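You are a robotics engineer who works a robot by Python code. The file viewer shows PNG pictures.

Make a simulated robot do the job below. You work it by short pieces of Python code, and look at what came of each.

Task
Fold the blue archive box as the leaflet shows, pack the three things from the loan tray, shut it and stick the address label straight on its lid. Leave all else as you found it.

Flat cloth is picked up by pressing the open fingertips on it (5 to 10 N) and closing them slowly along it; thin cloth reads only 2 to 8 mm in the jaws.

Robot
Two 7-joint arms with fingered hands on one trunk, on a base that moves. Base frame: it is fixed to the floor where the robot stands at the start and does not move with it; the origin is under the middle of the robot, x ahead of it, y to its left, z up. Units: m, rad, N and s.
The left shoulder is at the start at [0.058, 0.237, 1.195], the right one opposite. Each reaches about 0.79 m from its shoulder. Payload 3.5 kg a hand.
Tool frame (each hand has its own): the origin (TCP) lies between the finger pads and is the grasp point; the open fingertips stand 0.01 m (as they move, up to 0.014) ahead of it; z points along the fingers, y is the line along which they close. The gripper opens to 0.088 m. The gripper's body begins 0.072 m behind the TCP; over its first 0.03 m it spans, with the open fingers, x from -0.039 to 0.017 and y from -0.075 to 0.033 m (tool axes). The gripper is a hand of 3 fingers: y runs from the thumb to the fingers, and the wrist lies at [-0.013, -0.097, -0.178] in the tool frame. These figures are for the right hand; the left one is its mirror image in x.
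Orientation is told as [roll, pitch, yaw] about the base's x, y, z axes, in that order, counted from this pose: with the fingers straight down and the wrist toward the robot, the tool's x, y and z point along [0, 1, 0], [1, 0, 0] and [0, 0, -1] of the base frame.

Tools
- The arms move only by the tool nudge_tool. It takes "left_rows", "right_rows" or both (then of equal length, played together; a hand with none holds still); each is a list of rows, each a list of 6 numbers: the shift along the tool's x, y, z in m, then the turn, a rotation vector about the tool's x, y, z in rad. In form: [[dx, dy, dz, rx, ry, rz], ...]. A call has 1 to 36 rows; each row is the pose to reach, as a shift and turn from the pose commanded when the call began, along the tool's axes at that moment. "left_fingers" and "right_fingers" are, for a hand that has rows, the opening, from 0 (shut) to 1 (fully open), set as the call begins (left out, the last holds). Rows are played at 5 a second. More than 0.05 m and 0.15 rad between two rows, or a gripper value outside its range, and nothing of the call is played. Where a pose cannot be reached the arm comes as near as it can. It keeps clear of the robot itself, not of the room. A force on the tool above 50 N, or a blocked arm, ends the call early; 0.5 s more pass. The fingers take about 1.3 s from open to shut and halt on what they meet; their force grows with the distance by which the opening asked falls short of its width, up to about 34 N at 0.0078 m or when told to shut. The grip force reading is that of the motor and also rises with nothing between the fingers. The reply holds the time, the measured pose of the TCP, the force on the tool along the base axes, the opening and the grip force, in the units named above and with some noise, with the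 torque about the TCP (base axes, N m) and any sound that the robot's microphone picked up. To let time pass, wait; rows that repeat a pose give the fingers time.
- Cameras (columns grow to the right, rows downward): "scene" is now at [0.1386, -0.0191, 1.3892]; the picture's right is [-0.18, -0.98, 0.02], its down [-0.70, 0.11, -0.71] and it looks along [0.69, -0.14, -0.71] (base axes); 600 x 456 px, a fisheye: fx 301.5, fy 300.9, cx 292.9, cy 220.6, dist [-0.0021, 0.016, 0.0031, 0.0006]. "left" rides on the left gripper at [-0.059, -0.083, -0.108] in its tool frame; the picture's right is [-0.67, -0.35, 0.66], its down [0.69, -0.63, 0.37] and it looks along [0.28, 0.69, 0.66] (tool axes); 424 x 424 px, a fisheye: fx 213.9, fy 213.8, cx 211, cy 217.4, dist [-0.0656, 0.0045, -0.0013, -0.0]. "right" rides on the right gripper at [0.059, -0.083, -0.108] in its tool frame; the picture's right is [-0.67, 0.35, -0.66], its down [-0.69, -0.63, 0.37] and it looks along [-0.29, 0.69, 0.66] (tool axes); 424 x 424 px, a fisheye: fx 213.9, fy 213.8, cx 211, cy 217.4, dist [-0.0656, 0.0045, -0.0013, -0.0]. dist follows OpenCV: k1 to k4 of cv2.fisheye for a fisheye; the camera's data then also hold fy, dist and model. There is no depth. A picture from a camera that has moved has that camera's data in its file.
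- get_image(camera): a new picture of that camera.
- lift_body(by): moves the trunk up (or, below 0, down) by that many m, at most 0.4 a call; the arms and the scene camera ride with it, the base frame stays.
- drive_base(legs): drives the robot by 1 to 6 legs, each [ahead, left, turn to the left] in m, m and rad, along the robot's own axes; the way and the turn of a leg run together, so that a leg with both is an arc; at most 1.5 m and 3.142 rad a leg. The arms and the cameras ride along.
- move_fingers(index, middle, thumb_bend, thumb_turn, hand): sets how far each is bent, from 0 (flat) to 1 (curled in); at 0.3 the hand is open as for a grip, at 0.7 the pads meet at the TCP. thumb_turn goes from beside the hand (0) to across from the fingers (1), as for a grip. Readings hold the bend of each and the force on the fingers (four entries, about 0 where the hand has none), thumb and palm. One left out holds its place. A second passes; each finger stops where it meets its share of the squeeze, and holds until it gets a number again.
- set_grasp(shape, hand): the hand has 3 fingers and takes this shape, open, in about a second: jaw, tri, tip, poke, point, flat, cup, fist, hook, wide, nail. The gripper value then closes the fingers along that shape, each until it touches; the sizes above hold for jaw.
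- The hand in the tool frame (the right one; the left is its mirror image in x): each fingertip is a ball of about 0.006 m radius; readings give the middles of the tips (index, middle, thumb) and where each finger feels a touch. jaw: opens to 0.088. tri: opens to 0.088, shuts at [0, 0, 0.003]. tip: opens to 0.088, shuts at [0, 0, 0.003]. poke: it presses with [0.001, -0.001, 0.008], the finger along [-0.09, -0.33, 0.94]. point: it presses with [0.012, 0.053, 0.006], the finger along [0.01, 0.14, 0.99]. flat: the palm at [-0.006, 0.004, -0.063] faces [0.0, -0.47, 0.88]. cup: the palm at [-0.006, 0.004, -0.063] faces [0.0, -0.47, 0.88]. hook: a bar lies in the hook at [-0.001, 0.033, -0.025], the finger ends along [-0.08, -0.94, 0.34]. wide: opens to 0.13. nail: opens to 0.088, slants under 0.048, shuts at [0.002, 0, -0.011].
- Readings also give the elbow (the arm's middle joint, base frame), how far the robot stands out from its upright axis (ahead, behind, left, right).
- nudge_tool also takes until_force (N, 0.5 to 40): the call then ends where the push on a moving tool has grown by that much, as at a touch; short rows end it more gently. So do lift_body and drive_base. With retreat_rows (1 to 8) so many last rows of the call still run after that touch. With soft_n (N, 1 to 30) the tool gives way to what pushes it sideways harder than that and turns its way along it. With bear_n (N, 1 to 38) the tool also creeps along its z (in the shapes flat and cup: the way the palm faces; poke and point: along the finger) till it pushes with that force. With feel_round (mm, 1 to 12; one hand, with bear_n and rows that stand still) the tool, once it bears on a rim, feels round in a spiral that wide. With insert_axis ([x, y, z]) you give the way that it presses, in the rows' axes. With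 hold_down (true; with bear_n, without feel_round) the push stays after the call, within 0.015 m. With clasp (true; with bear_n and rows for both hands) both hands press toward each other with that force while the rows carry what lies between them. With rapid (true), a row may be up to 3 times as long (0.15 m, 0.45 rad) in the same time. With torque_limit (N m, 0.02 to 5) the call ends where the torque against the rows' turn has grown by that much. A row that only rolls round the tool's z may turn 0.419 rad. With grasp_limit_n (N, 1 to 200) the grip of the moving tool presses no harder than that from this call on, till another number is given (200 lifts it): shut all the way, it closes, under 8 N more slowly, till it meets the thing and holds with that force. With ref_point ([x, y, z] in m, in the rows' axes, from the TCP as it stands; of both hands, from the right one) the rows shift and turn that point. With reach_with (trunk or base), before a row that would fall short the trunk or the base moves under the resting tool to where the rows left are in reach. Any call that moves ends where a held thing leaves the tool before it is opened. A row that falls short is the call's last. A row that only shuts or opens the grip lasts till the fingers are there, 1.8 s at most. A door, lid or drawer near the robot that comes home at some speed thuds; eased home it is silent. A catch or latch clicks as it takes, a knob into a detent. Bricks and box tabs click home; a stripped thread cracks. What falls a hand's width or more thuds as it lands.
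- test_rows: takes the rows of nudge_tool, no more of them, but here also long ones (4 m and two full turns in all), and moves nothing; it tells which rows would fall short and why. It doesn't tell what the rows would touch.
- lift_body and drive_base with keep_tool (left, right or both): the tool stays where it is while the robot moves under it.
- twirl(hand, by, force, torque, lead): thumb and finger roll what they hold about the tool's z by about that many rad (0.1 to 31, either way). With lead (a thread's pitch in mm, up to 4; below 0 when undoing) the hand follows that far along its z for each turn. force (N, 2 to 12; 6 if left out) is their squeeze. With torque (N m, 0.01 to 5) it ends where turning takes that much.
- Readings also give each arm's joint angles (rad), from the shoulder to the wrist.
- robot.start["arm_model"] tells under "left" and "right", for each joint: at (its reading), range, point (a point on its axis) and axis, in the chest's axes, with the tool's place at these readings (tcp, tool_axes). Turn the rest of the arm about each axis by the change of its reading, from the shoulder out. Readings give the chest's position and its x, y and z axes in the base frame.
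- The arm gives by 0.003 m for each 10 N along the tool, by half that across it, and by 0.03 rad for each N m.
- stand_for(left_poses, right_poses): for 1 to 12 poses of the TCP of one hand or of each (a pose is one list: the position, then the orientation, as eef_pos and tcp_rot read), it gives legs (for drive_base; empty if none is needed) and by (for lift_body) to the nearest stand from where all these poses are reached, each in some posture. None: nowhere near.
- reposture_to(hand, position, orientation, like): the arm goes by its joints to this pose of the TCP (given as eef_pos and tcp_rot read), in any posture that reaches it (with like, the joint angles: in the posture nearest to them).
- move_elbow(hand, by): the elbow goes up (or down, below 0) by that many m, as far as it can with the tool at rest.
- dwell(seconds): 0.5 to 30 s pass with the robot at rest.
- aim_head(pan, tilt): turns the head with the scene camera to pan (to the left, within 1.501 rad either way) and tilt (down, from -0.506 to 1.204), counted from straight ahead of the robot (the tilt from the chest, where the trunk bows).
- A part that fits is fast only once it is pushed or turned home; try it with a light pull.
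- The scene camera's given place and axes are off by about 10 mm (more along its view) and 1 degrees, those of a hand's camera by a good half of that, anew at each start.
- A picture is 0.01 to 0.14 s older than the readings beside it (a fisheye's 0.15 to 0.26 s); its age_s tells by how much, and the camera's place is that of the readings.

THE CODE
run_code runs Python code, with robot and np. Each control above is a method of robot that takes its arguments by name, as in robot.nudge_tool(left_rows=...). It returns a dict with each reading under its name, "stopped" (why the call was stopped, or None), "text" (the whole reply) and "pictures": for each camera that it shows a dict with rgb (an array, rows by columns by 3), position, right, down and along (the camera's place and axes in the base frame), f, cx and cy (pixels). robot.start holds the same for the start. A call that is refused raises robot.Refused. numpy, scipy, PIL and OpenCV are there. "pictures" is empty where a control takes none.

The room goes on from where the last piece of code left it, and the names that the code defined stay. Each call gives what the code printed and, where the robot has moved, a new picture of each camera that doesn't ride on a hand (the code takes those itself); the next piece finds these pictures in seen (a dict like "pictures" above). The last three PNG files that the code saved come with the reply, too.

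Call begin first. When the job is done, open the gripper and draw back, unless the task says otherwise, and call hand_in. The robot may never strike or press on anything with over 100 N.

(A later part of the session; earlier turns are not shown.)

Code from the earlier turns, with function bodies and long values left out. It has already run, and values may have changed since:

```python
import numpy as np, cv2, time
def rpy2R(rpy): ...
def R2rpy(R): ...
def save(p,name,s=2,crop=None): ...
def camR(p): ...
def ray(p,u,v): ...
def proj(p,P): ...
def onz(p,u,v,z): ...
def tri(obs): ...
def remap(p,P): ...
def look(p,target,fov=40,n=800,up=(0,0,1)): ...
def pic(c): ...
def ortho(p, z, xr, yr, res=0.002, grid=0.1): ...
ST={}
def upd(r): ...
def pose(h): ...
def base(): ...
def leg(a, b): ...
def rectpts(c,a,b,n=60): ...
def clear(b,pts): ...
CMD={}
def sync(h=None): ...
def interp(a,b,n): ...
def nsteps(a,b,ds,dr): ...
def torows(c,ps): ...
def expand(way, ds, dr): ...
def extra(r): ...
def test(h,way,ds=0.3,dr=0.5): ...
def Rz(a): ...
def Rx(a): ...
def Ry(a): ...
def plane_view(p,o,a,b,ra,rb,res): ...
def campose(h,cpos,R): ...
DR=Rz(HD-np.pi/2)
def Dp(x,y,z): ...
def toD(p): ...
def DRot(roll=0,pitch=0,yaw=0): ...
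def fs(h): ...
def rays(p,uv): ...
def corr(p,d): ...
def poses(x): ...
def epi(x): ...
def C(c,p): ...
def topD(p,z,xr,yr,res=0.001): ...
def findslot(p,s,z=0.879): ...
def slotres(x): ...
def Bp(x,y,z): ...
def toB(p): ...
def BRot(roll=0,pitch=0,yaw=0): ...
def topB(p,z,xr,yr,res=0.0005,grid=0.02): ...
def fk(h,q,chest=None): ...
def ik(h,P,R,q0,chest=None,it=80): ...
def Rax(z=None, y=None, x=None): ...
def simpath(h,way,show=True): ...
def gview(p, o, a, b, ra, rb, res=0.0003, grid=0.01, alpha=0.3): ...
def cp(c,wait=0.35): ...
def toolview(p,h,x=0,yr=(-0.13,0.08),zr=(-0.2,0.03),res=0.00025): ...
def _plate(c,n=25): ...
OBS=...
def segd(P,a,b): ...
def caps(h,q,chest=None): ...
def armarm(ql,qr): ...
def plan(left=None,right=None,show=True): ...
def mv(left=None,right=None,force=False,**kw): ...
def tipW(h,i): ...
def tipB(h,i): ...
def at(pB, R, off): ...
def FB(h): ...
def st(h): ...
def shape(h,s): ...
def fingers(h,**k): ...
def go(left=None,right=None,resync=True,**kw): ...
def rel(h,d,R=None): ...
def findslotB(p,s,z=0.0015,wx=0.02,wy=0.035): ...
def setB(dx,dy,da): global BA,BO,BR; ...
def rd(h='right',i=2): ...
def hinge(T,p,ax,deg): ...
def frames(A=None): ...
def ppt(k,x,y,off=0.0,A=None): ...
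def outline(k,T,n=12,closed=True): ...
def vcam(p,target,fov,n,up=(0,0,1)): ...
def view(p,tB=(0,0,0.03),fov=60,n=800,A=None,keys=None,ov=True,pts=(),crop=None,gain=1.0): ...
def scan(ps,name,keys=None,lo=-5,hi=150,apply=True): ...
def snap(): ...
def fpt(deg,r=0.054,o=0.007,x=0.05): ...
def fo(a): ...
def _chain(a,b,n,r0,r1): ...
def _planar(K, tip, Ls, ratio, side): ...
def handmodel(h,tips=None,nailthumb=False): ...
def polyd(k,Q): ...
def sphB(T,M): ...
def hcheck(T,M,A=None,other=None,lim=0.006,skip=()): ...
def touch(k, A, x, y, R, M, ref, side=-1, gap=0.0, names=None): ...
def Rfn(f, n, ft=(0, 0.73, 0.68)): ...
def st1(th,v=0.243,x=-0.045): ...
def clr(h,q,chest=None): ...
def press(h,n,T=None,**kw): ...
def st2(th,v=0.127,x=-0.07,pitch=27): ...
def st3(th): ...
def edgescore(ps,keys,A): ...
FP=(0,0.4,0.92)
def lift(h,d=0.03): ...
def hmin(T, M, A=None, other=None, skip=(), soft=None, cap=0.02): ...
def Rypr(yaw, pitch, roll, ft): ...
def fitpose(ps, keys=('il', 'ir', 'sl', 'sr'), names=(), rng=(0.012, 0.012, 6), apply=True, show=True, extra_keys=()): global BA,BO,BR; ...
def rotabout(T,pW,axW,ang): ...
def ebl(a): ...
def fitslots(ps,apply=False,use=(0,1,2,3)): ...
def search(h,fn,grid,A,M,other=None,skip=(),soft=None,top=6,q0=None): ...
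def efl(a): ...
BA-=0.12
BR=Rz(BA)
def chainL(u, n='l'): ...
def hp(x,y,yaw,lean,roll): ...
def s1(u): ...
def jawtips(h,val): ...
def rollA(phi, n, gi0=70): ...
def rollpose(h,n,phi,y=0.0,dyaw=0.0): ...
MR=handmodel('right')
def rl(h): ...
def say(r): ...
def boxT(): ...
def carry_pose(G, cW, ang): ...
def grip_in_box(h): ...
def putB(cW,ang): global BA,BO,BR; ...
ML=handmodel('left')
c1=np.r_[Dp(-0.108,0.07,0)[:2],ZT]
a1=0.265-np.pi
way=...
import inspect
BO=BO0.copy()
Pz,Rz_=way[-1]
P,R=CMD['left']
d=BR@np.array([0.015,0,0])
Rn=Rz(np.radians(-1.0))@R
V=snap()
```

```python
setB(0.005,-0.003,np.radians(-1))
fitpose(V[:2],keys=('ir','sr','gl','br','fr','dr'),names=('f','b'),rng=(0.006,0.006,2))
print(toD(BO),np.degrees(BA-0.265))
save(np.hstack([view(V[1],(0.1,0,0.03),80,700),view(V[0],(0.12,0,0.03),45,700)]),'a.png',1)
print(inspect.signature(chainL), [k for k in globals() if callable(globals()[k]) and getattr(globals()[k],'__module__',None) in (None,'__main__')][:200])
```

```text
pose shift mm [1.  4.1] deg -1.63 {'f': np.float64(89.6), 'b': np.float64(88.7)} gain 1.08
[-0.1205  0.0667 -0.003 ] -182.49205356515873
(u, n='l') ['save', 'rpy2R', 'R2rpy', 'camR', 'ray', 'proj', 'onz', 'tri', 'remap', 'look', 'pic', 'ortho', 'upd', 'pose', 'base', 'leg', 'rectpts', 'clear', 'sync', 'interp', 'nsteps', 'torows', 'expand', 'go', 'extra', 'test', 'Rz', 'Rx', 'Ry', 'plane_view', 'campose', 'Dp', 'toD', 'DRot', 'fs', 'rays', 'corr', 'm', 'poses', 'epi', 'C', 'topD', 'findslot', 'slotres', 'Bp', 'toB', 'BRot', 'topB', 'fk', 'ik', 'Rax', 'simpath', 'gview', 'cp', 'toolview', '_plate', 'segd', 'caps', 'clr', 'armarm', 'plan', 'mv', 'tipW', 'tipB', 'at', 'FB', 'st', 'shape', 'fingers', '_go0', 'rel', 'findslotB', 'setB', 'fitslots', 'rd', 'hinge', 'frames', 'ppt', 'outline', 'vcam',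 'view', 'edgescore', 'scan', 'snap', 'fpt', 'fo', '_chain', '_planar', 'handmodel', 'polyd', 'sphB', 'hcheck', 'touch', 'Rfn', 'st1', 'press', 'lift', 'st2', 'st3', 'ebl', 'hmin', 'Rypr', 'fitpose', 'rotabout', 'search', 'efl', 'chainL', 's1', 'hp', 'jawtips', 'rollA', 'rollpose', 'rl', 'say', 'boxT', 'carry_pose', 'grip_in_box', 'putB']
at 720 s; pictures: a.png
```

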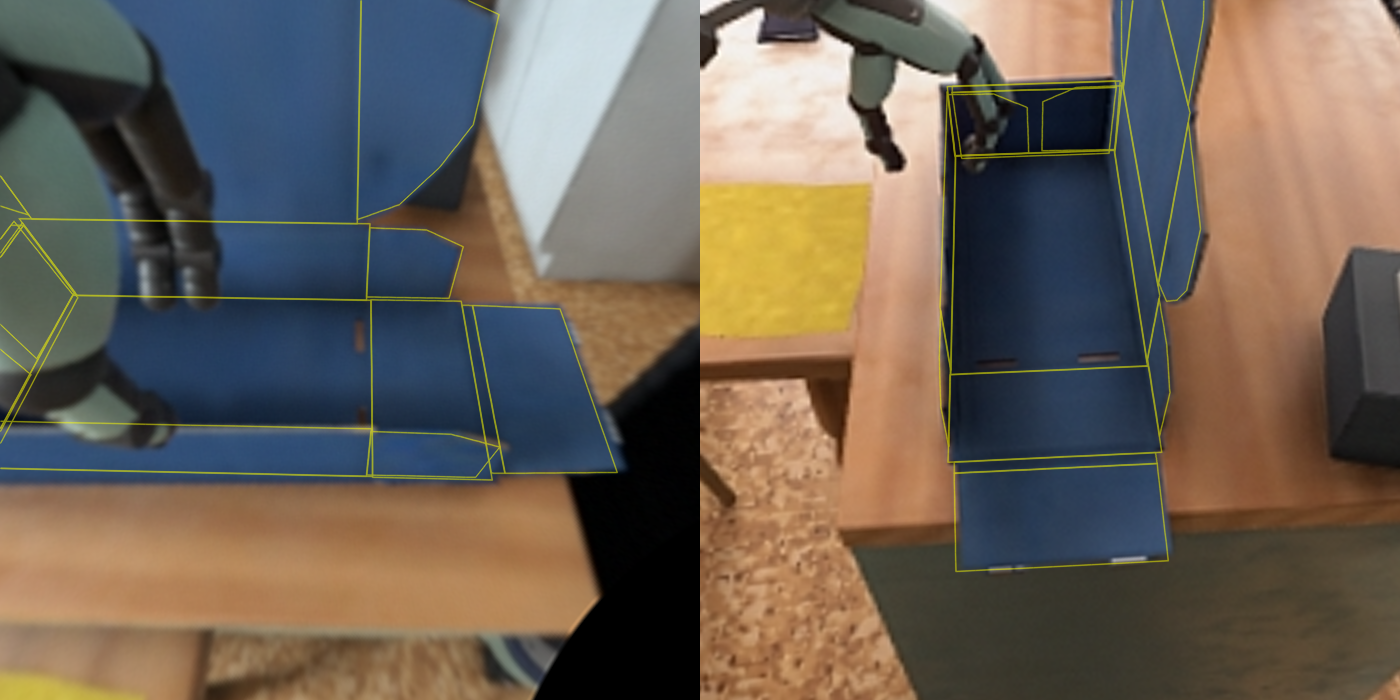

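```python
import dis
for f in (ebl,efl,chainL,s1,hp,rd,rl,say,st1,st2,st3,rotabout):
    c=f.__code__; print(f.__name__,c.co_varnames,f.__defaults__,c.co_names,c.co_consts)
print(FP)
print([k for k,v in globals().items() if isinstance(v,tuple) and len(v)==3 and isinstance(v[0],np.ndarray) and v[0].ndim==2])
print(OBS['holder'].min(0),[toD(p) for p in OBS['holder'][[0,9,90,99,399]]])
```

```text
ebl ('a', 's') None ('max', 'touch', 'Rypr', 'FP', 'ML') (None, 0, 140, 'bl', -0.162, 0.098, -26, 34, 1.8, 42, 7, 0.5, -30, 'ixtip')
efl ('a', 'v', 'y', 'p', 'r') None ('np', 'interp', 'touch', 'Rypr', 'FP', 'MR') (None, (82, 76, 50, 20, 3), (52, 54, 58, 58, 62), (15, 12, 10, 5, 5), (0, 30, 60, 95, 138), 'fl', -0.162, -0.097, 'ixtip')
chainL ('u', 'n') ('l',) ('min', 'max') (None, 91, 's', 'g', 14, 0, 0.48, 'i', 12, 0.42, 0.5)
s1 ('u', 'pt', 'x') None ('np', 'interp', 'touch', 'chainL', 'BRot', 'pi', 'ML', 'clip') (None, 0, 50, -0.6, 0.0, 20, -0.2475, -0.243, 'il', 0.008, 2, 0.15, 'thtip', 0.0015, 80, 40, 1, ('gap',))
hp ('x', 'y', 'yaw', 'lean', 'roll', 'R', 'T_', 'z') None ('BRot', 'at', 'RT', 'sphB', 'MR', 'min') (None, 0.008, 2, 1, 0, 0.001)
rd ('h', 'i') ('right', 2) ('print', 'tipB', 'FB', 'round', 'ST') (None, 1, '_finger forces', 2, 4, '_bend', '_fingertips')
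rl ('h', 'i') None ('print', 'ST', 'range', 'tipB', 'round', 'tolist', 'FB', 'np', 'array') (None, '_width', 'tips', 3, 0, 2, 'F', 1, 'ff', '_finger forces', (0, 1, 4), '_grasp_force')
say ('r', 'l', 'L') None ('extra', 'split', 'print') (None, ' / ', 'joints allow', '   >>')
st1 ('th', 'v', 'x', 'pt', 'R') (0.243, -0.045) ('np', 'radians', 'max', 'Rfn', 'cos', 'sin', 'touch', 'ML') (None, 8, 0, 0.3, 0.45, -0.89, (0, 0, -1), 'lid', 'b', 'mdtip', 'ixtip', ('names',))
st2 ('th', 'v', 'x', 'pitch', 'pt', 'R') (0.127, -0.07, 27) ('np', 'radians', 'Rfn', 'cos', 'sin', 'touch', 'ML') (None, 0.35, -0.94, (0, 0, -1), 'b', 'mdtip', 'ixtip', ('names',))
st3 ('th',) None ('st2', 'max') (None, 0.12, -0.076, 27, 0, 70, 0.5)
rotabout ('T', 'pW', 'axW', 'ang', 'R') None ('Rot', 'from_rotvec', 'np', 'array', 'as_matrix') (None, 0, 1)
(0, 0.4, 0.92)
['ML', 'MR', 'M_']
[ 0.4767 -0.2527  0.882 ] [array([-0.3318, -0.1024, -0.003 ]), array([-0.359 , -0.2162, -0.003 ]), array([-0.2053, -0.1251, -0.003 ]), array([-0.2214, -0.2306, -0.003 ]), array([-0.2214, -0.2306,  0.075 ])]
at 720 s; pictures: none, as the robot has not moved
```

```python
src='''
def holdpose(M,x,y,R,z0=0.001):
    c=M[0][np.isin(M[2],['ixtip','mdtip','thtip'])].mean(0); T_=at((x,y,0.008),R,c); z=(sphB(T_,M)[:,2]-M[1]).min()
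    return (T_[0]+[0,0,z0-z],R)
def ebr(a):
    s=max(0,a)/140
    return touch('br',{'br':a},0.162,0.098,Rypr(180+26-34*s**1.8,42+7*s**0.5,30,FP),MR,'ixtip')
def efr(a):
    y,p,r=[np.interp(a,(0,30,60,95,138),v) for v in ((82,76,50,20,3),(52,54,58,58,62),(15,12,10,5,5))]
    return touch('fr',{'fr':a},0.162,-0.097,Rypr(180-y,p,-r,FP),ML,'ixtip')
'''
open('h21.py','w').write(src); exec(src)
shape('right','point'); go(left=(None,None),lf=0.15,hold=4)
MR=handmodel('right'); ML=handmodel('left'); print(ST['right_fingertips'],ST['left_fingertips'])
HL=holdpose(ML,-0.03,-0.012,BRot(0,0,0.25))
print(hmin(HL,ML,skip=('base','table')))
q=np.array(ST['right_joint angles'])
for a in (-25,-10,0,20,40,60,80,100,120,138):
    T=ebr(a); q,e=ik('right',T[0],T[1],q); print(a,toB(T[0]).round(3),hmin(T,MR,{'br':max(a,0)},other=(HL,ML),skip=(('ixtip','br'),('ix','br'))),round(e,4),q.round(2),{k:round(v,3) for k,v in clr('right',q).items()})
plan(left=HL)
```

```text
[[0.0116, 0.0523, 0.0006], [-0.0081, -0.0067, -0.048], [0.0145, 0.025, -0.0224]] [[-0.004, 0.0134, 0.005], [0.0088, 0.0129, 0.0042], [0.0009, -0.0126, 0.0022]]
(np.float64(0.007679781477647414), 'thenar-f')
-25 [0.203 0.104 0.009] (np.float64(0.011691914065876809), 'palm-holder') 0.0002 [-0.04  0.44 -0.41  2.47  0.36 -1.33  1.22] {'leaflet': np.float64(0.62), 'holder': np.float64(0.024), 'table': np.float64(0.055)}
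-10 [0.209 0.092 0.009] (0.02, None) 0.0002 [-0.15  0.14 -0.33  2.47  0.36 -1.34  0.89] {'leaflet': np.float64(0.628), 'holder': np.float64(0.037), 'table': np.float64(0.056)}
0 [0.211 0.084 0.01 ] (np.float64(0.01804825982231719), 'thtip-br') 0.0 [-0.15  0.11 -0.36  2.47  0.33 -1.35  0.89] {'leaflet': np.float64(0.632), 'holder': np.float64(0.046), 'table': np.float64(0.056)}
20 [0.211 0.065 0.012] (0.02, None) 0.0 [-0.11  0.02 -0.41  2.46  0.27 -1.47  0.92] {'leaflet': np.float64(0.633), 'holder': np.float64(0.065), 'table': np.float64(0.059)}
40 [0.205 0.047 0.014] (0.02, None) 0.0 [-0.09 -0.06 -0.47  2.41  0.17 -1.51  0.96] {'leaflet': np.float64(0.631), 'holder': np.float64(0.083), 'table': np.float64(0.061)}
60 [0.193 0.03  0.015] (0.02, None) 0.0 [-0.05 -0.15 -0.5   2.35  0.04 -1.54  1.02] {'leaflet': np.float64(0.625), 'holder': np.float64(0.096), 'table': np.float64(0.062)}
80 [0.178 0.017 0.015] (0.02, None) 0.0 [-0.01 -0.23 -0.52  2.26 -0.09 -1.55  1.08] {'leaflet': np.float64(0.615), 'holder': np.float64(0.107), 'table': np.float64(0.063)}
100 [0.16  0.009 0.016] (0.02, None) 0.0 [ 0.04 -0.31 -0.51  2.17 -0.22 -1.56  1.17] {'leaflet': np.float64(0.602), 'holder': np.float64(0.117), 'table': np.float64(0.064)}
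120 [0.141 0.007 0.016] (0.02, None) 0.0 [ 0.12 -0.36 -0.49  2.07 -0.33 -1.6   1.31] {'leaflet': np.float64(0.588), 'holder': np.float64(0.127), 'table': np.float64(0.064)}
138 [0.125 0.009 0.017] (np.float64(0.019278251928620222), 'md-dr') 0.0001 [ 0.21 -0.36 -0.47  1.98 -0.37 -1.7   1.49] {'leaflet': np.float64(0.575), 'holder': np.float64(0.133), 'table': np.float64(0.064)}
left {'ik': 0.0, 'leaflet': 0.436, 'holder': 0.198, 'table': 0.061} q [ 1.38  0.19 -0.77  0.57  1.85 -1.34 -0.58] elbow [ 0.25 -0.23  0.21]
arm-arm 0.375
at 723 s; pictures: scene
```

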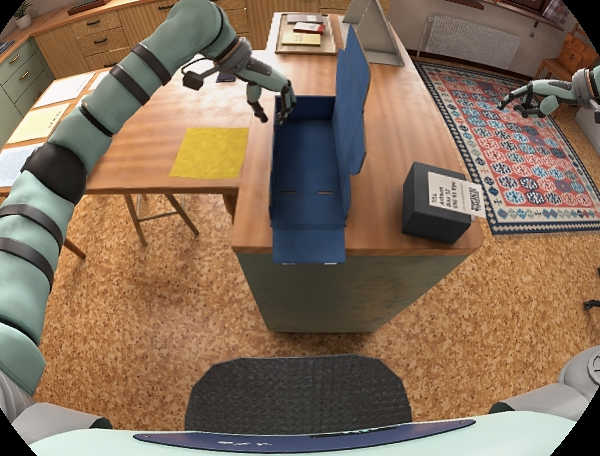

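```python
def wdist(h,T):
    s=1 if h=='right' else -1
    w=T[0]+T[1]@np.array([-s*0.013,-0.097,-0.178]); sh=fk(h,ST[h+'_joint angles'])[2][1]
    return round(float(np.linalg.norm(w-sh)),3),toD(w).round(3),toD(sh).round(3)
for a in (-12,20,60,138): print(a,wdist('right',ebr(a)))
for x in (-0.055,-0.03,0.0,0.02):
    H=holdpose(ML,x,-0.012,BRot(0,0,0.25)); print(x,wdist('left',H),hmin(H,ML,{'br':138},other=(ebr(138),MR),skip=('base','table')))
im=topD(V[0],0.075,(-0.45,-0.1),(-0.35,0.0),0.0005,0.05) if False else None
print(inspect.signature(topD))
pr=vcam(V[0],Dp(-0.28,-0.17,0.04),40,700); im=look(V[0],Dp(-0.28,-0.17,0.04),40,700).copy()
for u in pr(OBS['holder'][300:]): cv2.circle(im,(int(u[0]),int(u[1])),2,(255,0,0),-1)
save(im,'a.png',1)
```

```text
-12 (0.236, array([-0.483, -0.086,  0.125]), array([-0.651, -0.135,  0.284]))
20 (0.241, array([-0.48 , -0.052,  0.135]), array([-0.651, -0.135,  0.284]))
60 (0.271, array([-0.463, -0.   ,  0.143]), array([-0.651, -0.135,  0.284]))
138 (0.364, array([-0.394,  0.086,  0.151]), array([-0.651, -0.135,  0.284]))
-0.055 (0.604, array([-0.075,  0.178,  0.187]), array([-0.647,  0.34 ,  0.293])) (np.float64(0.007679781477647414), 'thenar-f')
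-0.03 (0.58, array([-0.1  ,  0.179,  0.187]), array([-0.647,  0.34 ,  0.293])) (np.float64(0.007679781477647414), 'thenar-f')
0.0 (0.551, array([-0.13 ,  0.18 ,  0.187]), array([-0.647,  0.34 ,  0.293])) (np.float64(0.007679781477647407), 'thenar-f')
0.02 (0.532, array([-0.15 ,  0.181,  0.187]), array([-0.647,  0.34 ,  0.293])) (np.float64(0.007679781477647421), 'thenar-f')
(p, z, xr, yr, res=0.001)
at 723 s; pictures: a.png
```

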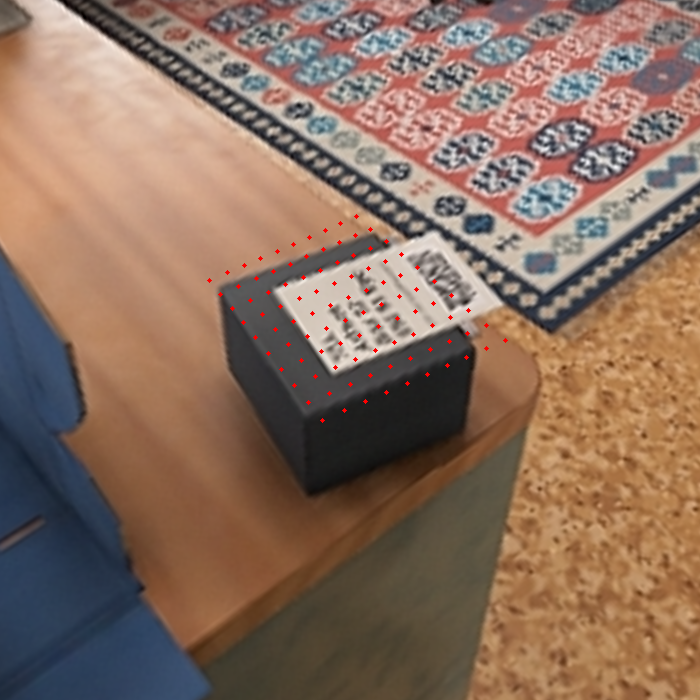

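```python
upd(robot.lift_body(by=0.04)); sync()
HL=holdpose(ML,0.0,-0.012,BRot(0,0,0.25))
mv(left=(HL[0]+[0,0,0.10],HL[1]))
press('left',14,HL)
T=ebr(-14)
wayR=[(T[0]+DR@np.array([0.0,-0.06,0.17]),T[1]),(T[0]+DR@np.array([-0.01,0,0.09]),T[1])]
print(plan(right=wayR)); 
for w in wayR: print(hmin(w,MR),wdist('right',w))
print(test('right',wayR+[T]))
```

```text
left tcp [ 0.003  -0.0149  0.0112] tips [[0.0051, -0.0026, 0.0091], [-0.0086, -0.0057, 0.0086], [0.0072, -0.0278, 0.0083]] F [ 1.4 -1.9 15.2] ff [1.7, 0.3, 0.0, 0.1] bend [0.64, 0.64, 0.64, 1.0]
right {'ik': 0.05, 'leaflet': 0.506, 'holder': 0.073, 'table': 0.132} q [-0.11 -0.36 -0.12  2.47  0.49 -1.59  0.47] elbow [0.58 0.12 0.04]
arm-arm 0.194
({'right': {'ik': np.float64(0.050098211158468506), 'leaflet': np.float64(0.506134767422699), 'holder': np.float64(0.07322306778384366), 'table': np.float64(0.1315891697756071)}}, np.float64(0.1938912550596109))
(0.02, None) (0.186, array([-0.482, -0.148,  0.295]), array([-0.665, -0.134,  0.324]))
(np.float64(0.014043249913024445), 'ixtip-dr') (0.21, array([-0.492, -0.088,  0.215]), array([-0.665, -0.134,  0.324]))
right hand would fall short: row 2, 3, 4 (row 2: joint 4 at its end (1 is at the shoulder); short by 0.056 m and 0.157 rad; another posture of the arm reaches the last pose; with reach_with the robot looks for a place from which the rows are in reach)
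right fingertips at the last pose, as now bent (base frame): [[0.499, -0.038, 0.913], [0.439, -0.086, 0.928], [0.468, -0.05, 0.924]]
at 731 s; pictures: scene
```

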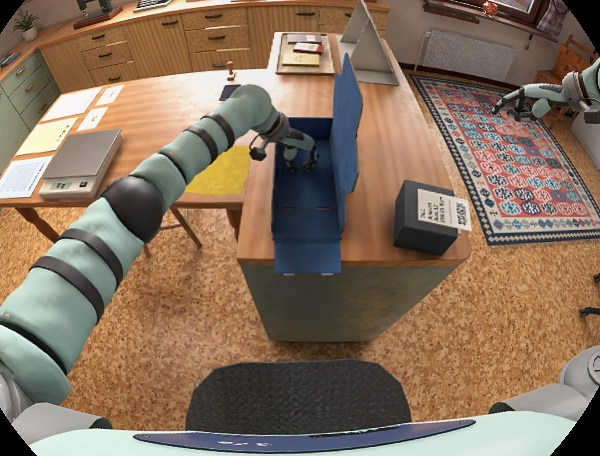

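```python
def byw(h,wD,R):
    s=1 if h=='right' else -1
    return (Dp(*wD)-R@np.array([-s*0.013,-0.097,-0.178]),R)
print(wdist('right',pose('right')),wdist('right',T))
wayR=[byw('right',(-0.41,-0.16,0.28),T[1]),byw('right',(-0.445,-0.10,0.195),T[1]),T]
plan(right=wayR)
D_=expand({'right':wayR},0.02,0.1)['right']
for w in D_[::2]: print(hmin(w,MR),wdist('right',w)[0])
print(test('right',wayR))
```

```text
(0.449, array([-0.297, -0.374,  0.418]), array([-0.665, -0.134,  0.324])) (0.274, array([-0.482, -0.088,  0.125]), array([-0.665, -0.134,  0.324]))
right {'ik': 0.0, 'leaflet': 0.499, 'holder': 0.032, 'table': 0.056} q [ 0.25  0.87 -0.87  2.36  0.12 -1.28  1.9 ] elbow [0.47 0.43 0.12]
arm-arm 0.182
(0.02, None) 0.434
(0.02, None) 0.397
(0.02, None) 0.361
(0.02, None) 0.327
(0.02, None) 0.296
(0.02, None) 0.27
(0.02, None) 0.256
(0.02, None) 0.253
(0.02, None) 0.255
(np.float64(0.019370370381510918), 'ixtip-dr') 0.259
(np.float64(0.015750228570512975), 'ixtip-br') 0.265
(np.float64(0.012130086759515032), 'ixtip-br') 0.274
every row is in reach
right fingertips at the last pose, as now bent (base frame): [[0.499, -0.038, 0.913], [0.439, -0.086, 0.928], [0.468, -0.05, 0.924]]
at 731 s; pictures: scene
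```

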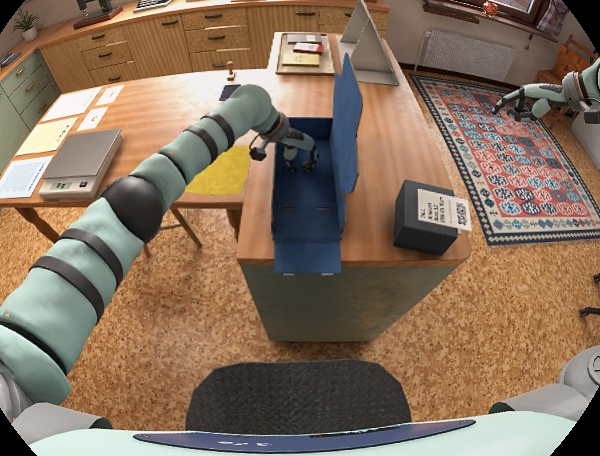

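```python
mv(right=wayR[:2],ds=0.03); st('right'); print(ST['right_joint angles'])
mv(right=wayR[2:],ds=0.015); st('right'); print(ST['right_joint angles'])
V=snap(); save(np.hstack([view(V[2],(0.14,0.05,0.03),80,700),view(V[0],(0.12,0,0.03),45,700)]),'a.png',1)
```

```text
right tcp [0.1696 0.1076 0.079 ] tips [[0.1209, 0.0994, 0.0998], [0.1906, 0.1329, 0.1155], [0.1542, 0.104, 0.112]] F [0.7 0.7 0.5] ff [0.0, 0.1, 0.0, 0.0] bend [0.29, 1.0, 0.99, 0.87]
[0.398, 0.929, -0.71, 2.429, 0.473, -1.412, 1.862]
right tcp [0.2049 0.0945 0.0088] tips [[0.1562, 0.0859, 0.0294], [0.2257, 0.1197, 0.0455], [0.1895, 0.0906, 0.0417]] F [ 0.1 -0.5 -0.1] ff [0.1, 0.0, 0.1, 0.0] bend [0.29, 1.0, 0.99, 0.87]
[0.243, 0.852, -0.853, 2.358, 0.141, -1.283, 1.869]
at 737 s; pictures: scene, a.png
```

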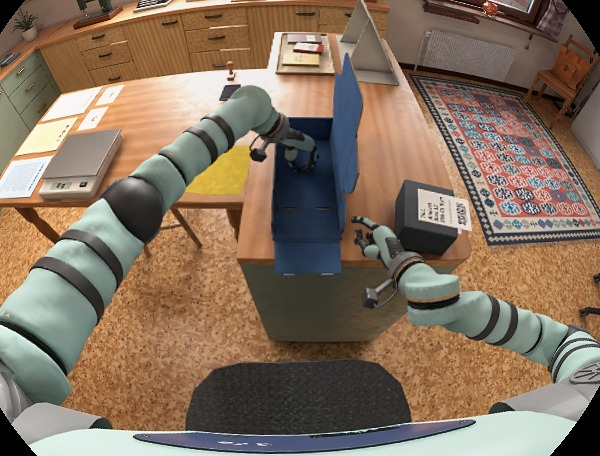

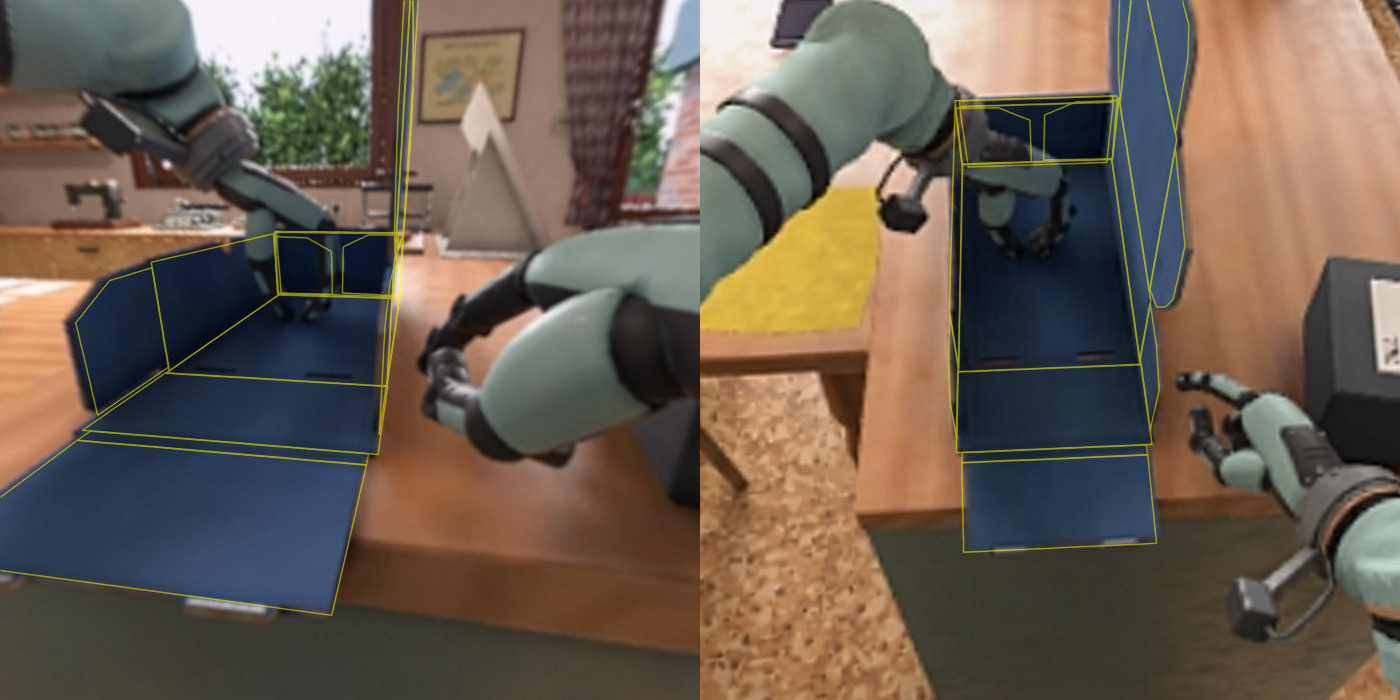

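```python
for a in (0,10,25,45,65,85):
    r=go(right=[ebr(x) for x in (np.linspace(a-10,a,2) if a>25 else [a])],ds=0.006,dr=0.06,resync=False,until_force=6); print(a,end=' '); rd('right',0)
    if r['stopped']: break
V=snap(); save(np.hstack([view(V[2],(0.12,0.03,0.03),80,700,A={'br':a}),view(V[0],(0.12,0,0.03),45,700,A={'br':a})]),'a.png',1)
```

```text
0 [0.1594 0.0752 0.0288] [-0.6  0.3 -0.5] 0.0 0.29 [0.0116, 0.0523, 0.0006]
10 [0.1602 0.0653 0.0306] [-0.2  0.6  0.5] 0.5 0.29 [0.0116, 0.0523, 0.0006]
25 [0.156  0.0532 0.032 ] [0.2 1.1 0. ] 1.2 0.29 [0.0111, 0.0534, 0.0005]
45 [0.1507 0.0356 0.031 ] [ 0.4  0.7 -1.5] 0.9 0.3 [0.0127, 0.052, 0.0002]
65 [0.1355 0.0225 0.0318] [ 0.3  1.  -0.4] 0.9 0.28 [0.0127, 0.0534, -0.0001]
85 [0.1223 0.0148 0.0317] [ 0.3 -0.5  0.2] 0.7 0.29 [0.0124, 0.0519, -0.001]
at 744 s; pictures: scene, a.png
```

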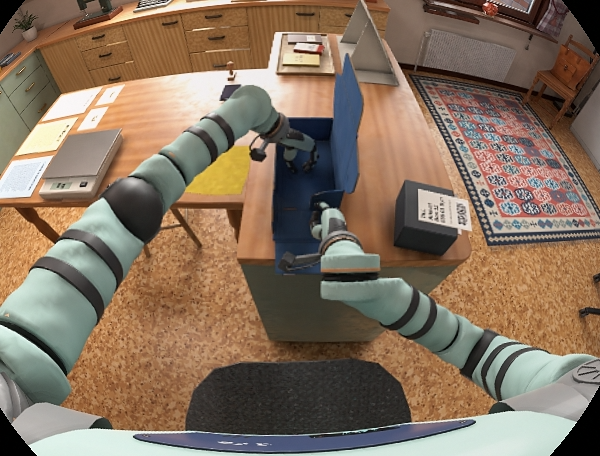

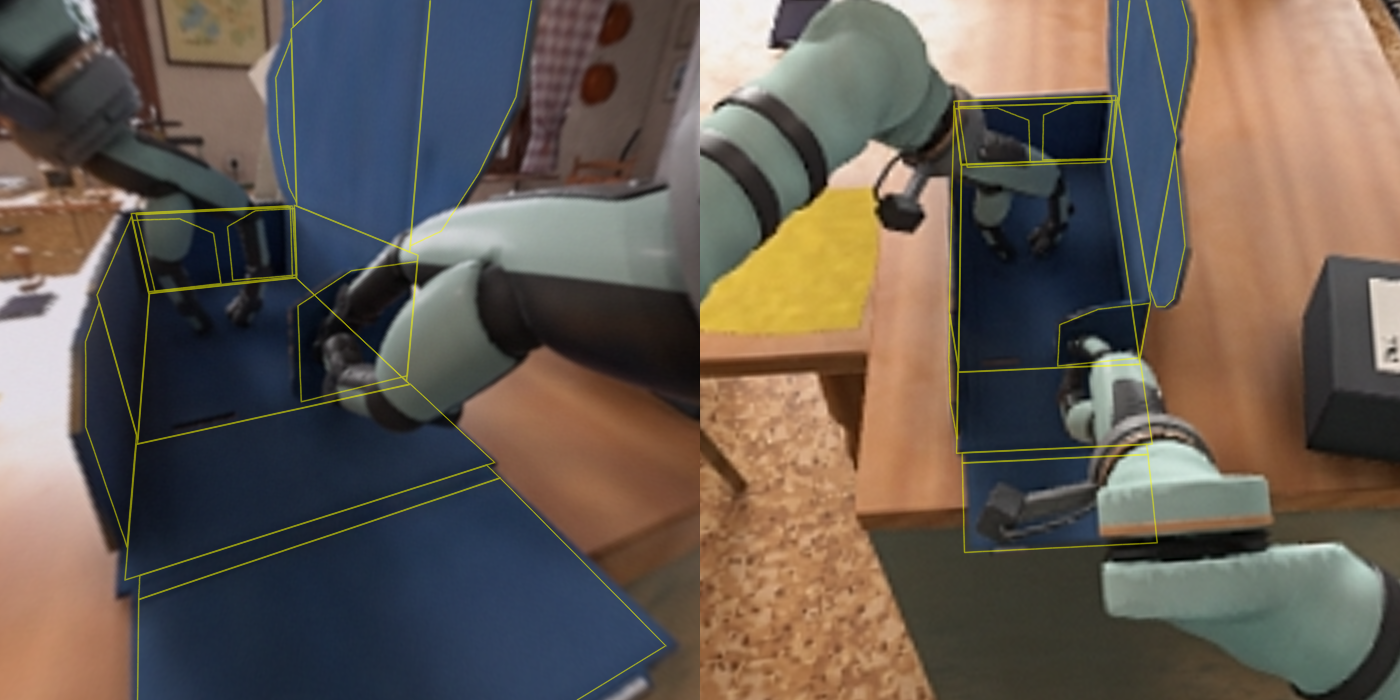

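```python
for a in (100,112,122,130,135,139):
    r=go(right=ebr(a),ds=0.005,dr=0.06,resync=False,until_force=5); print(a,end=' '); rd('right',0)
    if r['stopped'] or ST['right_finger forces'][0]>3.5: break
go(right=(None,None),hold=3,resync=False); rd('right',0)
go(right=[ebr(x) for x in (120,100,85,70)],ds=0.01,dr=0.1,resync=False); rd('right',0)
V=snap(); scan([V[0],V[2]],'br',lo=60,hi=130)
save(np.hstack([view(V[2],(0.12,0.03,0.03),80,700),view(V[0],(0.12,0,0.03),45,700)]),'a.png',1)
```

```text
100 [0.1082 0.0161 0.0321] [ 0.8 -0.7 -0.2] 0.7 0.29 [0.0109, 0.053, 0.0001]
112 [0.0986 0.0165 0.0317] [ 1.2 -0.1  0.1] 0.9 0.29 [0.011, 0.0517, -0.0012]
122 [0.0892 0.019  0.0319] [ 1.  -0.9  0.5] 1.1 0.3 [0.0118, 0.0522, 0.0001]
130 [0.0828 0.0251 0.0285] [ 1.5 -0.3  0. ] 1.1 0.29 [0.0106, 0.0515, -0.0001]
135 [0.0789 0.026  0.0296] [ 1.1 -0.6 -1.3] 1.4 0.28 [0.0114, 0.0529, -0.0001]
139 [0.0783 0.026  0.0306] [ 2.1 -1.1  0.9] 2.5 0.31 [0.0119, 0.0515, 0.0002]
[0.0782 0.027  0.0296] [ 3.1 -2.1  0. ] 3.3 0.3 [0.0109, 0.0522, 0.0014]
[0.1369 0.0224 0.03  ] [ 1.  -0.4 -0.2] 0.0 0.29 [0.0119, 0.0519, -0.0005]
br [(100.0, 1.31), (107.0, 1.29), (85.0, 1.02)]
at 753 s; pictures: scene, a.png
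```

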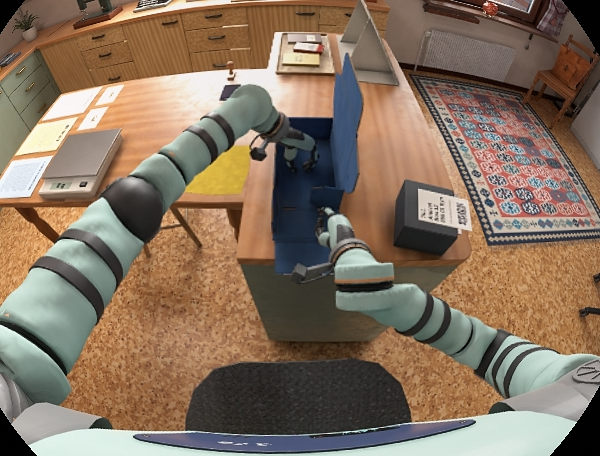

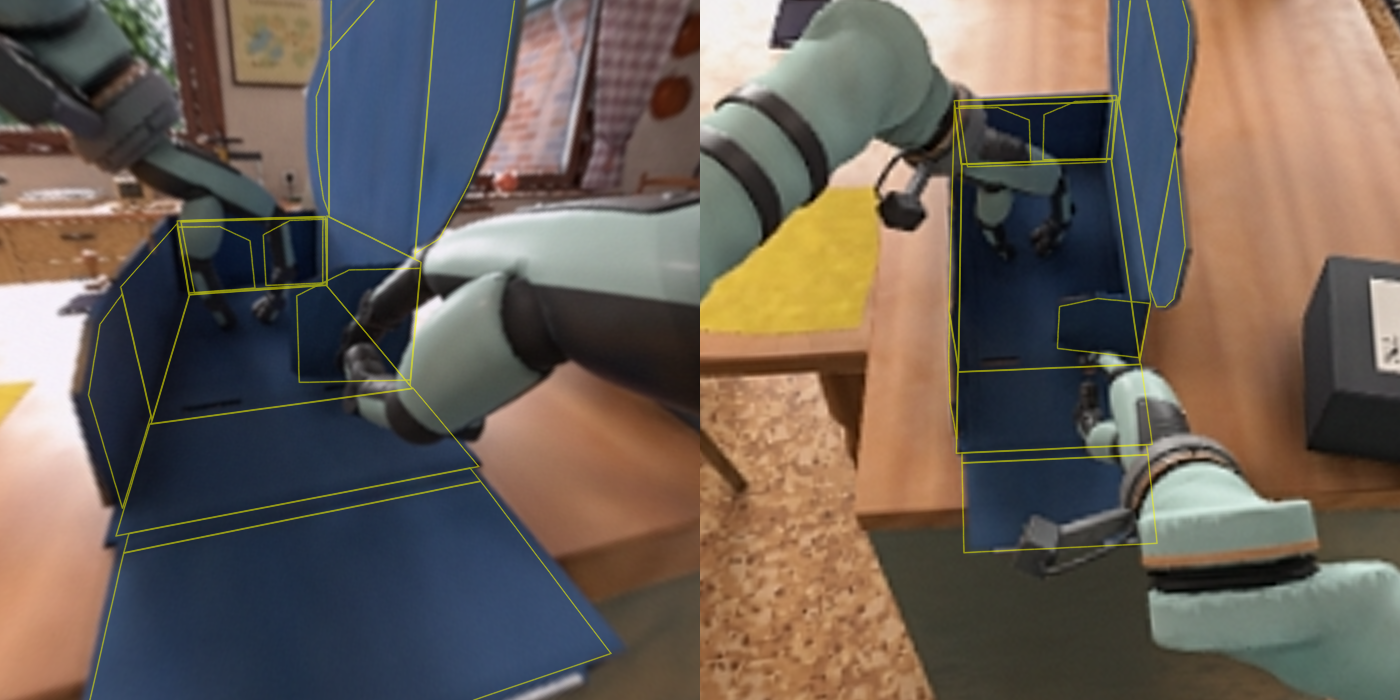

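```python
sync('right'); mv(right=rel('right',(0.03,0.0,0.035)),ds=0.02)
lift('left',0.12)
shape('left','point'); shape('right','jaw'); go(right=(None,None),rf=0.15,hold=5)
ML=handmodel('left'); MR=handmodel('right'); st('right'); print(ST['left_fingertips'])
As=(-20,0,30,60,95,120,138)
q=np.array(ST['left_joint angles'])
for a in As:
    T=efr(a); q,e=ik('left',T[0],T[1],q); print(a,toB(T[0]).round(3),hmin(T,ML,{'fr':max(a,0)},skip=(('ixtip','fr'),('ix','fr'))),round(e,4),q.round(2),wdist('left',T)[0])
res=[]
for x in (0.195,0.21):
  for y in (0.03,0.045):
    for yaw in (1.6,2.0,2.3,2.6):
      for pt in (-0.2,0,0.2,0.4):
        H=holdpose(MR,x,y,BRot(0,pt,yaw))
        d=min(hmin(H,MR,{'fr':max(a,0)},other=(efr(a),ML),skip=('ir','gr','sr','table'),cap=0.05)[0] for a in (30,60,95,120,138))
        res.append((round(d,3),x,y,yaw,pt,wdist('right',H)[0]))
res.sort(reverse=True); print(res[:20])
```

```text
right tcp [0.2152 0.0222 0.0491] tips [[0.2014, 0.0192, 0.051], [0.2034, 0.0325, 0.0466], [0.2264, 0.019, 0.0446]] F [-0.7 -0.7 -0.3] ff [0.0, 0.0, 0.1, 0.0] bend [0.64, 0.64, 0.64, 1.0]
[[-0.0111, 0.0522, 0.0001], [0.0088, -0.006, -0.0488], [-0.0149, 0.0257, -0.0226]]
-20 [ 0.165 -0.143  0.016] (0.02, None) 0.0001 [ 0.58  0.77 -0.59  1.76  1.86 -1.21 -0.27] 0.414
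0 [ 0.171 -0.126  0.016] (0.02, None) 0.0 [ 0.58  0.75 -0.61  1.79  1.8  -1.19 -0.22] 0.408
30 [ 0.17  -0.099  0.018] (0.02, None) 0.0001 [ 0.61  0.72 -0.67  1.86  1.6  -1.15 -0.04] 0.395
60 [ 0.174 -0.069  0.022] (0.02, None) 0.0001 [ 0.58  0.6  -0.73  2.05  1.02 -1.32  0.74] 0.351
95 [ 0.16  -0.041  0.022] (np.float64(0.019931084530390823), 'ixtip-br') 0.0002 [ 0.56  0.33 -0.77  2.03  0.63 -1.73  1.28] 0.355
120 [ 0.142 -0.036  0.024] (np.float64(0.014268104916413678), 'md-fr') 0.0 [ 0.59  0.21 -0.73  1.92  0.6  -1.89  1.42] 0.378
138 [ 0.13  -0.038  0.025] (np.float64(0.006371046234957494), 'md-fr') 0.0 [ 0.6   0.13 -0.69  1.85  0.58 -1.99  1.51] 0.393
[(np.float64(0.024), 0.195, 0.045, 2.6, -0.2, 0.333), (np.float64(0.021), 0.21, 0.045, 2.6, -0.2, 0.32), (np.float64(0.021), 0.195, 0.045, 2.3, -0.2, 0.31), (np.float64(0.02), 0.21, 0.045, 2.3, -0.2, 0.298), (np.float64(0.018), 0.21, 0.045, 2.0, -0.2, 0.289), (np.float64(0.018), 0.195, 0.045, 2.6, 0, 0.345), (np.float64(0.018), 0.195, 0.03, 2.6, -0.2, 0.336), (np.float64(0.017), 0.195, 0.045, 2.0, -0.2, 0.3), (np.float64(0.016), 0.21, 0.045, 2.6, 0, 0.331), (np.float64(0.016), 0.21, 0.03, 2.6, -0.2, 0.323), (np.float64(0.015), 0.21, 0.03, 2.3, -0.2, 0.302), (np.float64(0.014), 0.21, 0.045, 2.3, 0, 0.314), (np.float64(0.014), 0.195, 0.045, 2.3, 0, 0.327), (np.float64(0.014), 0.195, 0.03, 2.3, -0.2, 0.314), (np.float64(0.011), 0.21, 0.03, 2.0, -0.2, 0.295), (np.float64(0.011), 0.195, 0.03, 2.0, -0.2, 0.306), (np.float64(0.01), 0.21, 0.045, 2.0, 0, 0.307), (np.float64(0.01), 0.21, 0.045, 1.6, -0.2, 0.301), (np.float64(0.009), 0.21, 0.03, 2.6, 0, 0.336), (np.float64(0.009), 0.195, 0.03, 2.6, 0, 0.349)]
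at 763 s; pictures: scene
```

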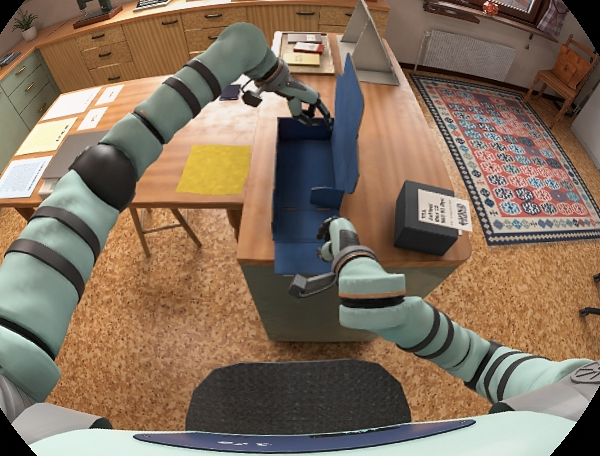

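```python
HR=holdpose(MR,0.197,0.04,BRot(0,-0.12,2.3))
print(hmin(HR,MR,skip=('ir','gr','sr','table'))); plan(right=HR)
press('right',18,HR)
T=efr(-16)
wayL=[(Bp(0.10,-0.12,0.16),T[1]),(T[0]+BR@np.array([0,-0.01,0.07]),T[1]),T]
plan(left=wayL); print(test('left',wayL))
D_=expand({'left':wayL},0.02,0.1)['left']
print([hmin(w,ML) for w in D_[::2]])
```

```text
(0.02, None)
right {'ik': 0.0, 'leaflet': 0.629, 'holder': 0.06, 'table': 0.061} q [ 0.67  0.86 -1.    2.23  0.8  -1.26  1.11] elbow [0.36 0.41 0.16]
arm-arm 0.183
right tcp [0.2017 0.042  0.0123] tips [[0.195, 0.0296, 0.0105], [0.1859, 0.0403, 0.0109], [0.2113, 0.0507, 0.0088]] F [ 2.3  2.9 17. ] ff [0.0, 0.1, 0.0, 0.1] bend [0.64, 0.64, 0.63, 1.0]
left {'ik': 0.0, 'leaflet': 0.461, 'holder': 0.237, 'table': 0.066} q [ 0.56  0.74 -0.55  1.76  1.84 -1.25 -0.26] elbow [ 0.42 -0.44  0.13]
arm-arm 0.133
every row is in reach
left fingertips at the last pose, as now bent (base frame): [[0.461, 0.133, 0.911], [0.446, 0.204, 0.941], [0.444, 0.158, 0.927]]
[(0.02, None), (0.02, None), (0.02, None), (0.02, None), (0.02, None), (0.02, None), (0.02, None), (0.02, None), (np.float64(0.01615233088163645), 'ixtip-fr')]
at 769 s; pictures: scene
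```

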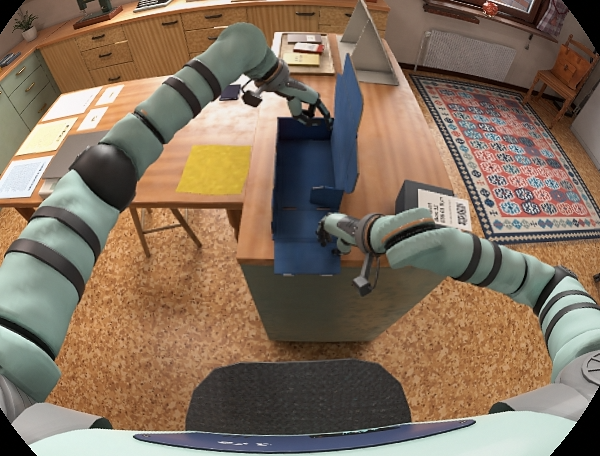

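```python
lift('right',0.012)
HR=holdpose(MR,0.197,0.04,BRot(0,0.0,2.3))
mv(right=(HR[0]+[0,0,0.006],HR[1])); press('right',18); print(ST['right_finger forces'])
mv(left=wayL[:2],ds=0.03); mv(left=wayL[2:],ds=0.015); st('left')
V=snap(); save(np.hstack([view(V[1],(0.14,-0.03,0.03),80,700),view(V[0],(0.12,0,0.03),45,700)]),'a.png',1)
```

```text
right tcp [0.2016 0.0408 0.0105] tips [[0.1961, 0.0294, 0.0079], [0.186, 0.0393, 0.0077], [0.2111, 0.0496, 0.0084]] F [-0.1  0.8 17.5] ff [3.2, 1.6, 0.0, 0.0] bend [0.64, 0.64, 0.64, 1.0]
[3.2, 1.6, 0.0, 0.0, 12.3, 0.0]
left tcp [ 0.1619 -0.1381  0.0139] tips [[0.1531, -0.0873, 0.0277], [0.1526, -0.1599, 0.0579], [0.1647, -0.1162, 0.044]] F [ 0.  -0.8  0.5] ff [0.0, 0.0, 0.0, 0.0] bend [0.29, 1.0, 0.98, 0.87]
at 779 s; pictures: scene, a.png
```

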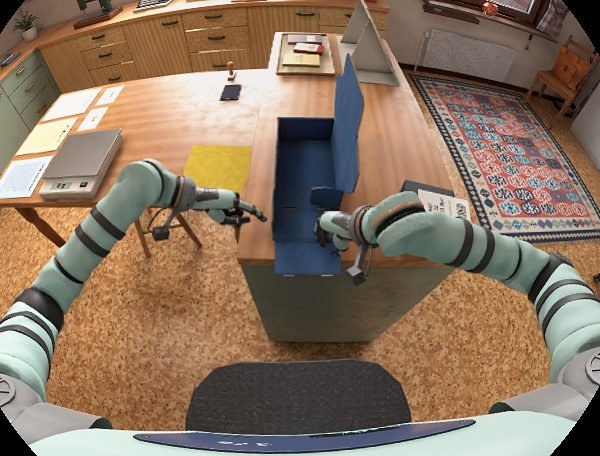

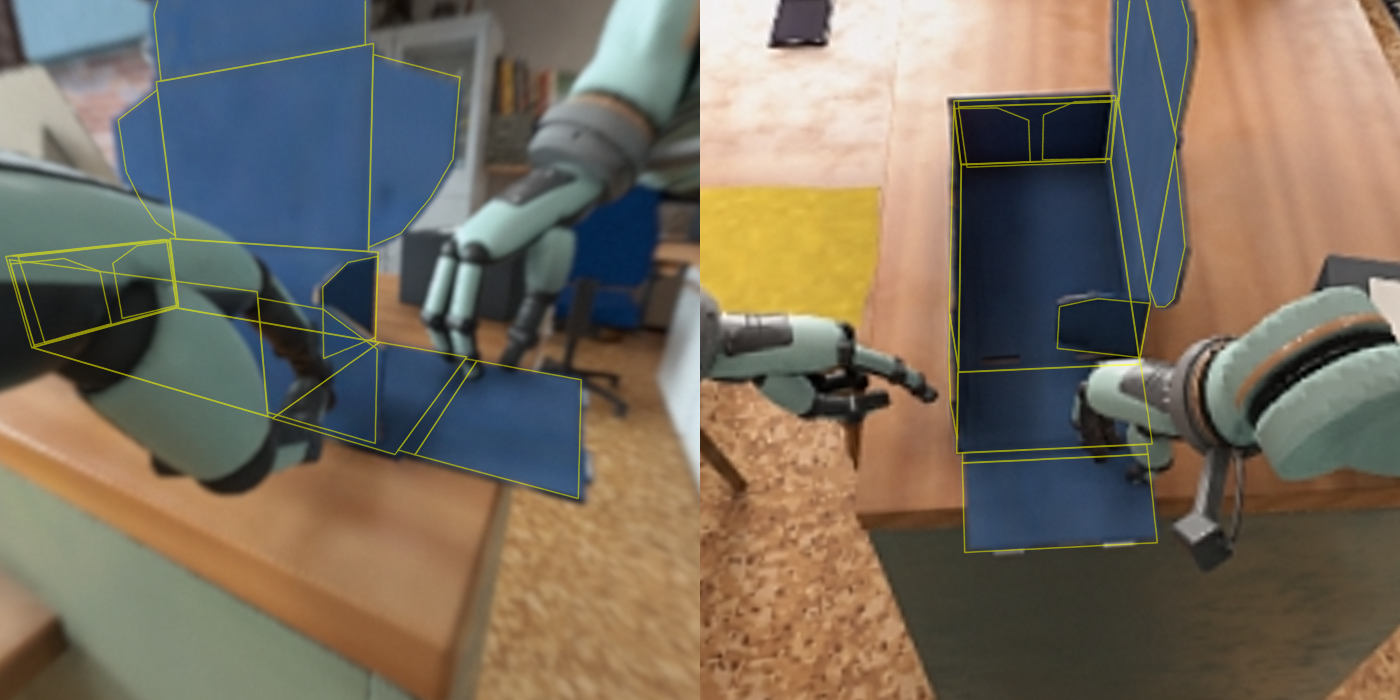

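```python
for a in (0,12,25,40,55,70,85):
    r=go(left=efr(a),ds=0.006,dr=0.06,resync=False,until_force=5); print(a,end=' '); rd('left',0)
    if r['stopped'] or ST['left_finger forces'][0]>3.5: break
V=snap(); save(np.hstack([view(V[1],(0.12,-0.02,0.03),80,700,A={'fr':a}),view(V[0],(0.12,0,0.03),45,700,A={'fr':a})]),'a.png',1)
```

```text
0 [ 0.1585 -0.0751  0.0285] [ 0.5 -0.7  0.1] 0.2 0.29 [-0.0111, 0.0522, 0.0001]
12 [ 0.1594 -0.0638  0.0274] [-0.1 -0.6  0.2] 0.6 0.3 [-0.0122, 0.0524, -0.0001]
25 [ 0.1578 -0.054   0.0269] [ 1.1 -0.6 -0.3] 1.1 0.29 [-0.0112, 0.0517, 0.0005]
40 [ 0.1521 -0.0389  0.0274] [ 0.1 -1.1  0.7] 1.1 0.29 [-0.0122, 0.0531, 0.0006]
55 [ 0.1425 -0.0307  0.0293] [ 0.3 -0.4 -0.3] 1.1 0.29 [-0.0108, 0.0518, -0.0007]
70 [ 0.1276 -0.0196  0.0282] [0.6 0.2 0.5] 1.0 0.27 [-0.0123, 0.055, 0.0008]
85 [ 0.1198 -0.0156  0.0293] [ 1.  -0.2  0.5] 0.6 0.3 [-0.0109, 0.0518, -0.0003]
at 787 s; pictures: scene, a.png
```

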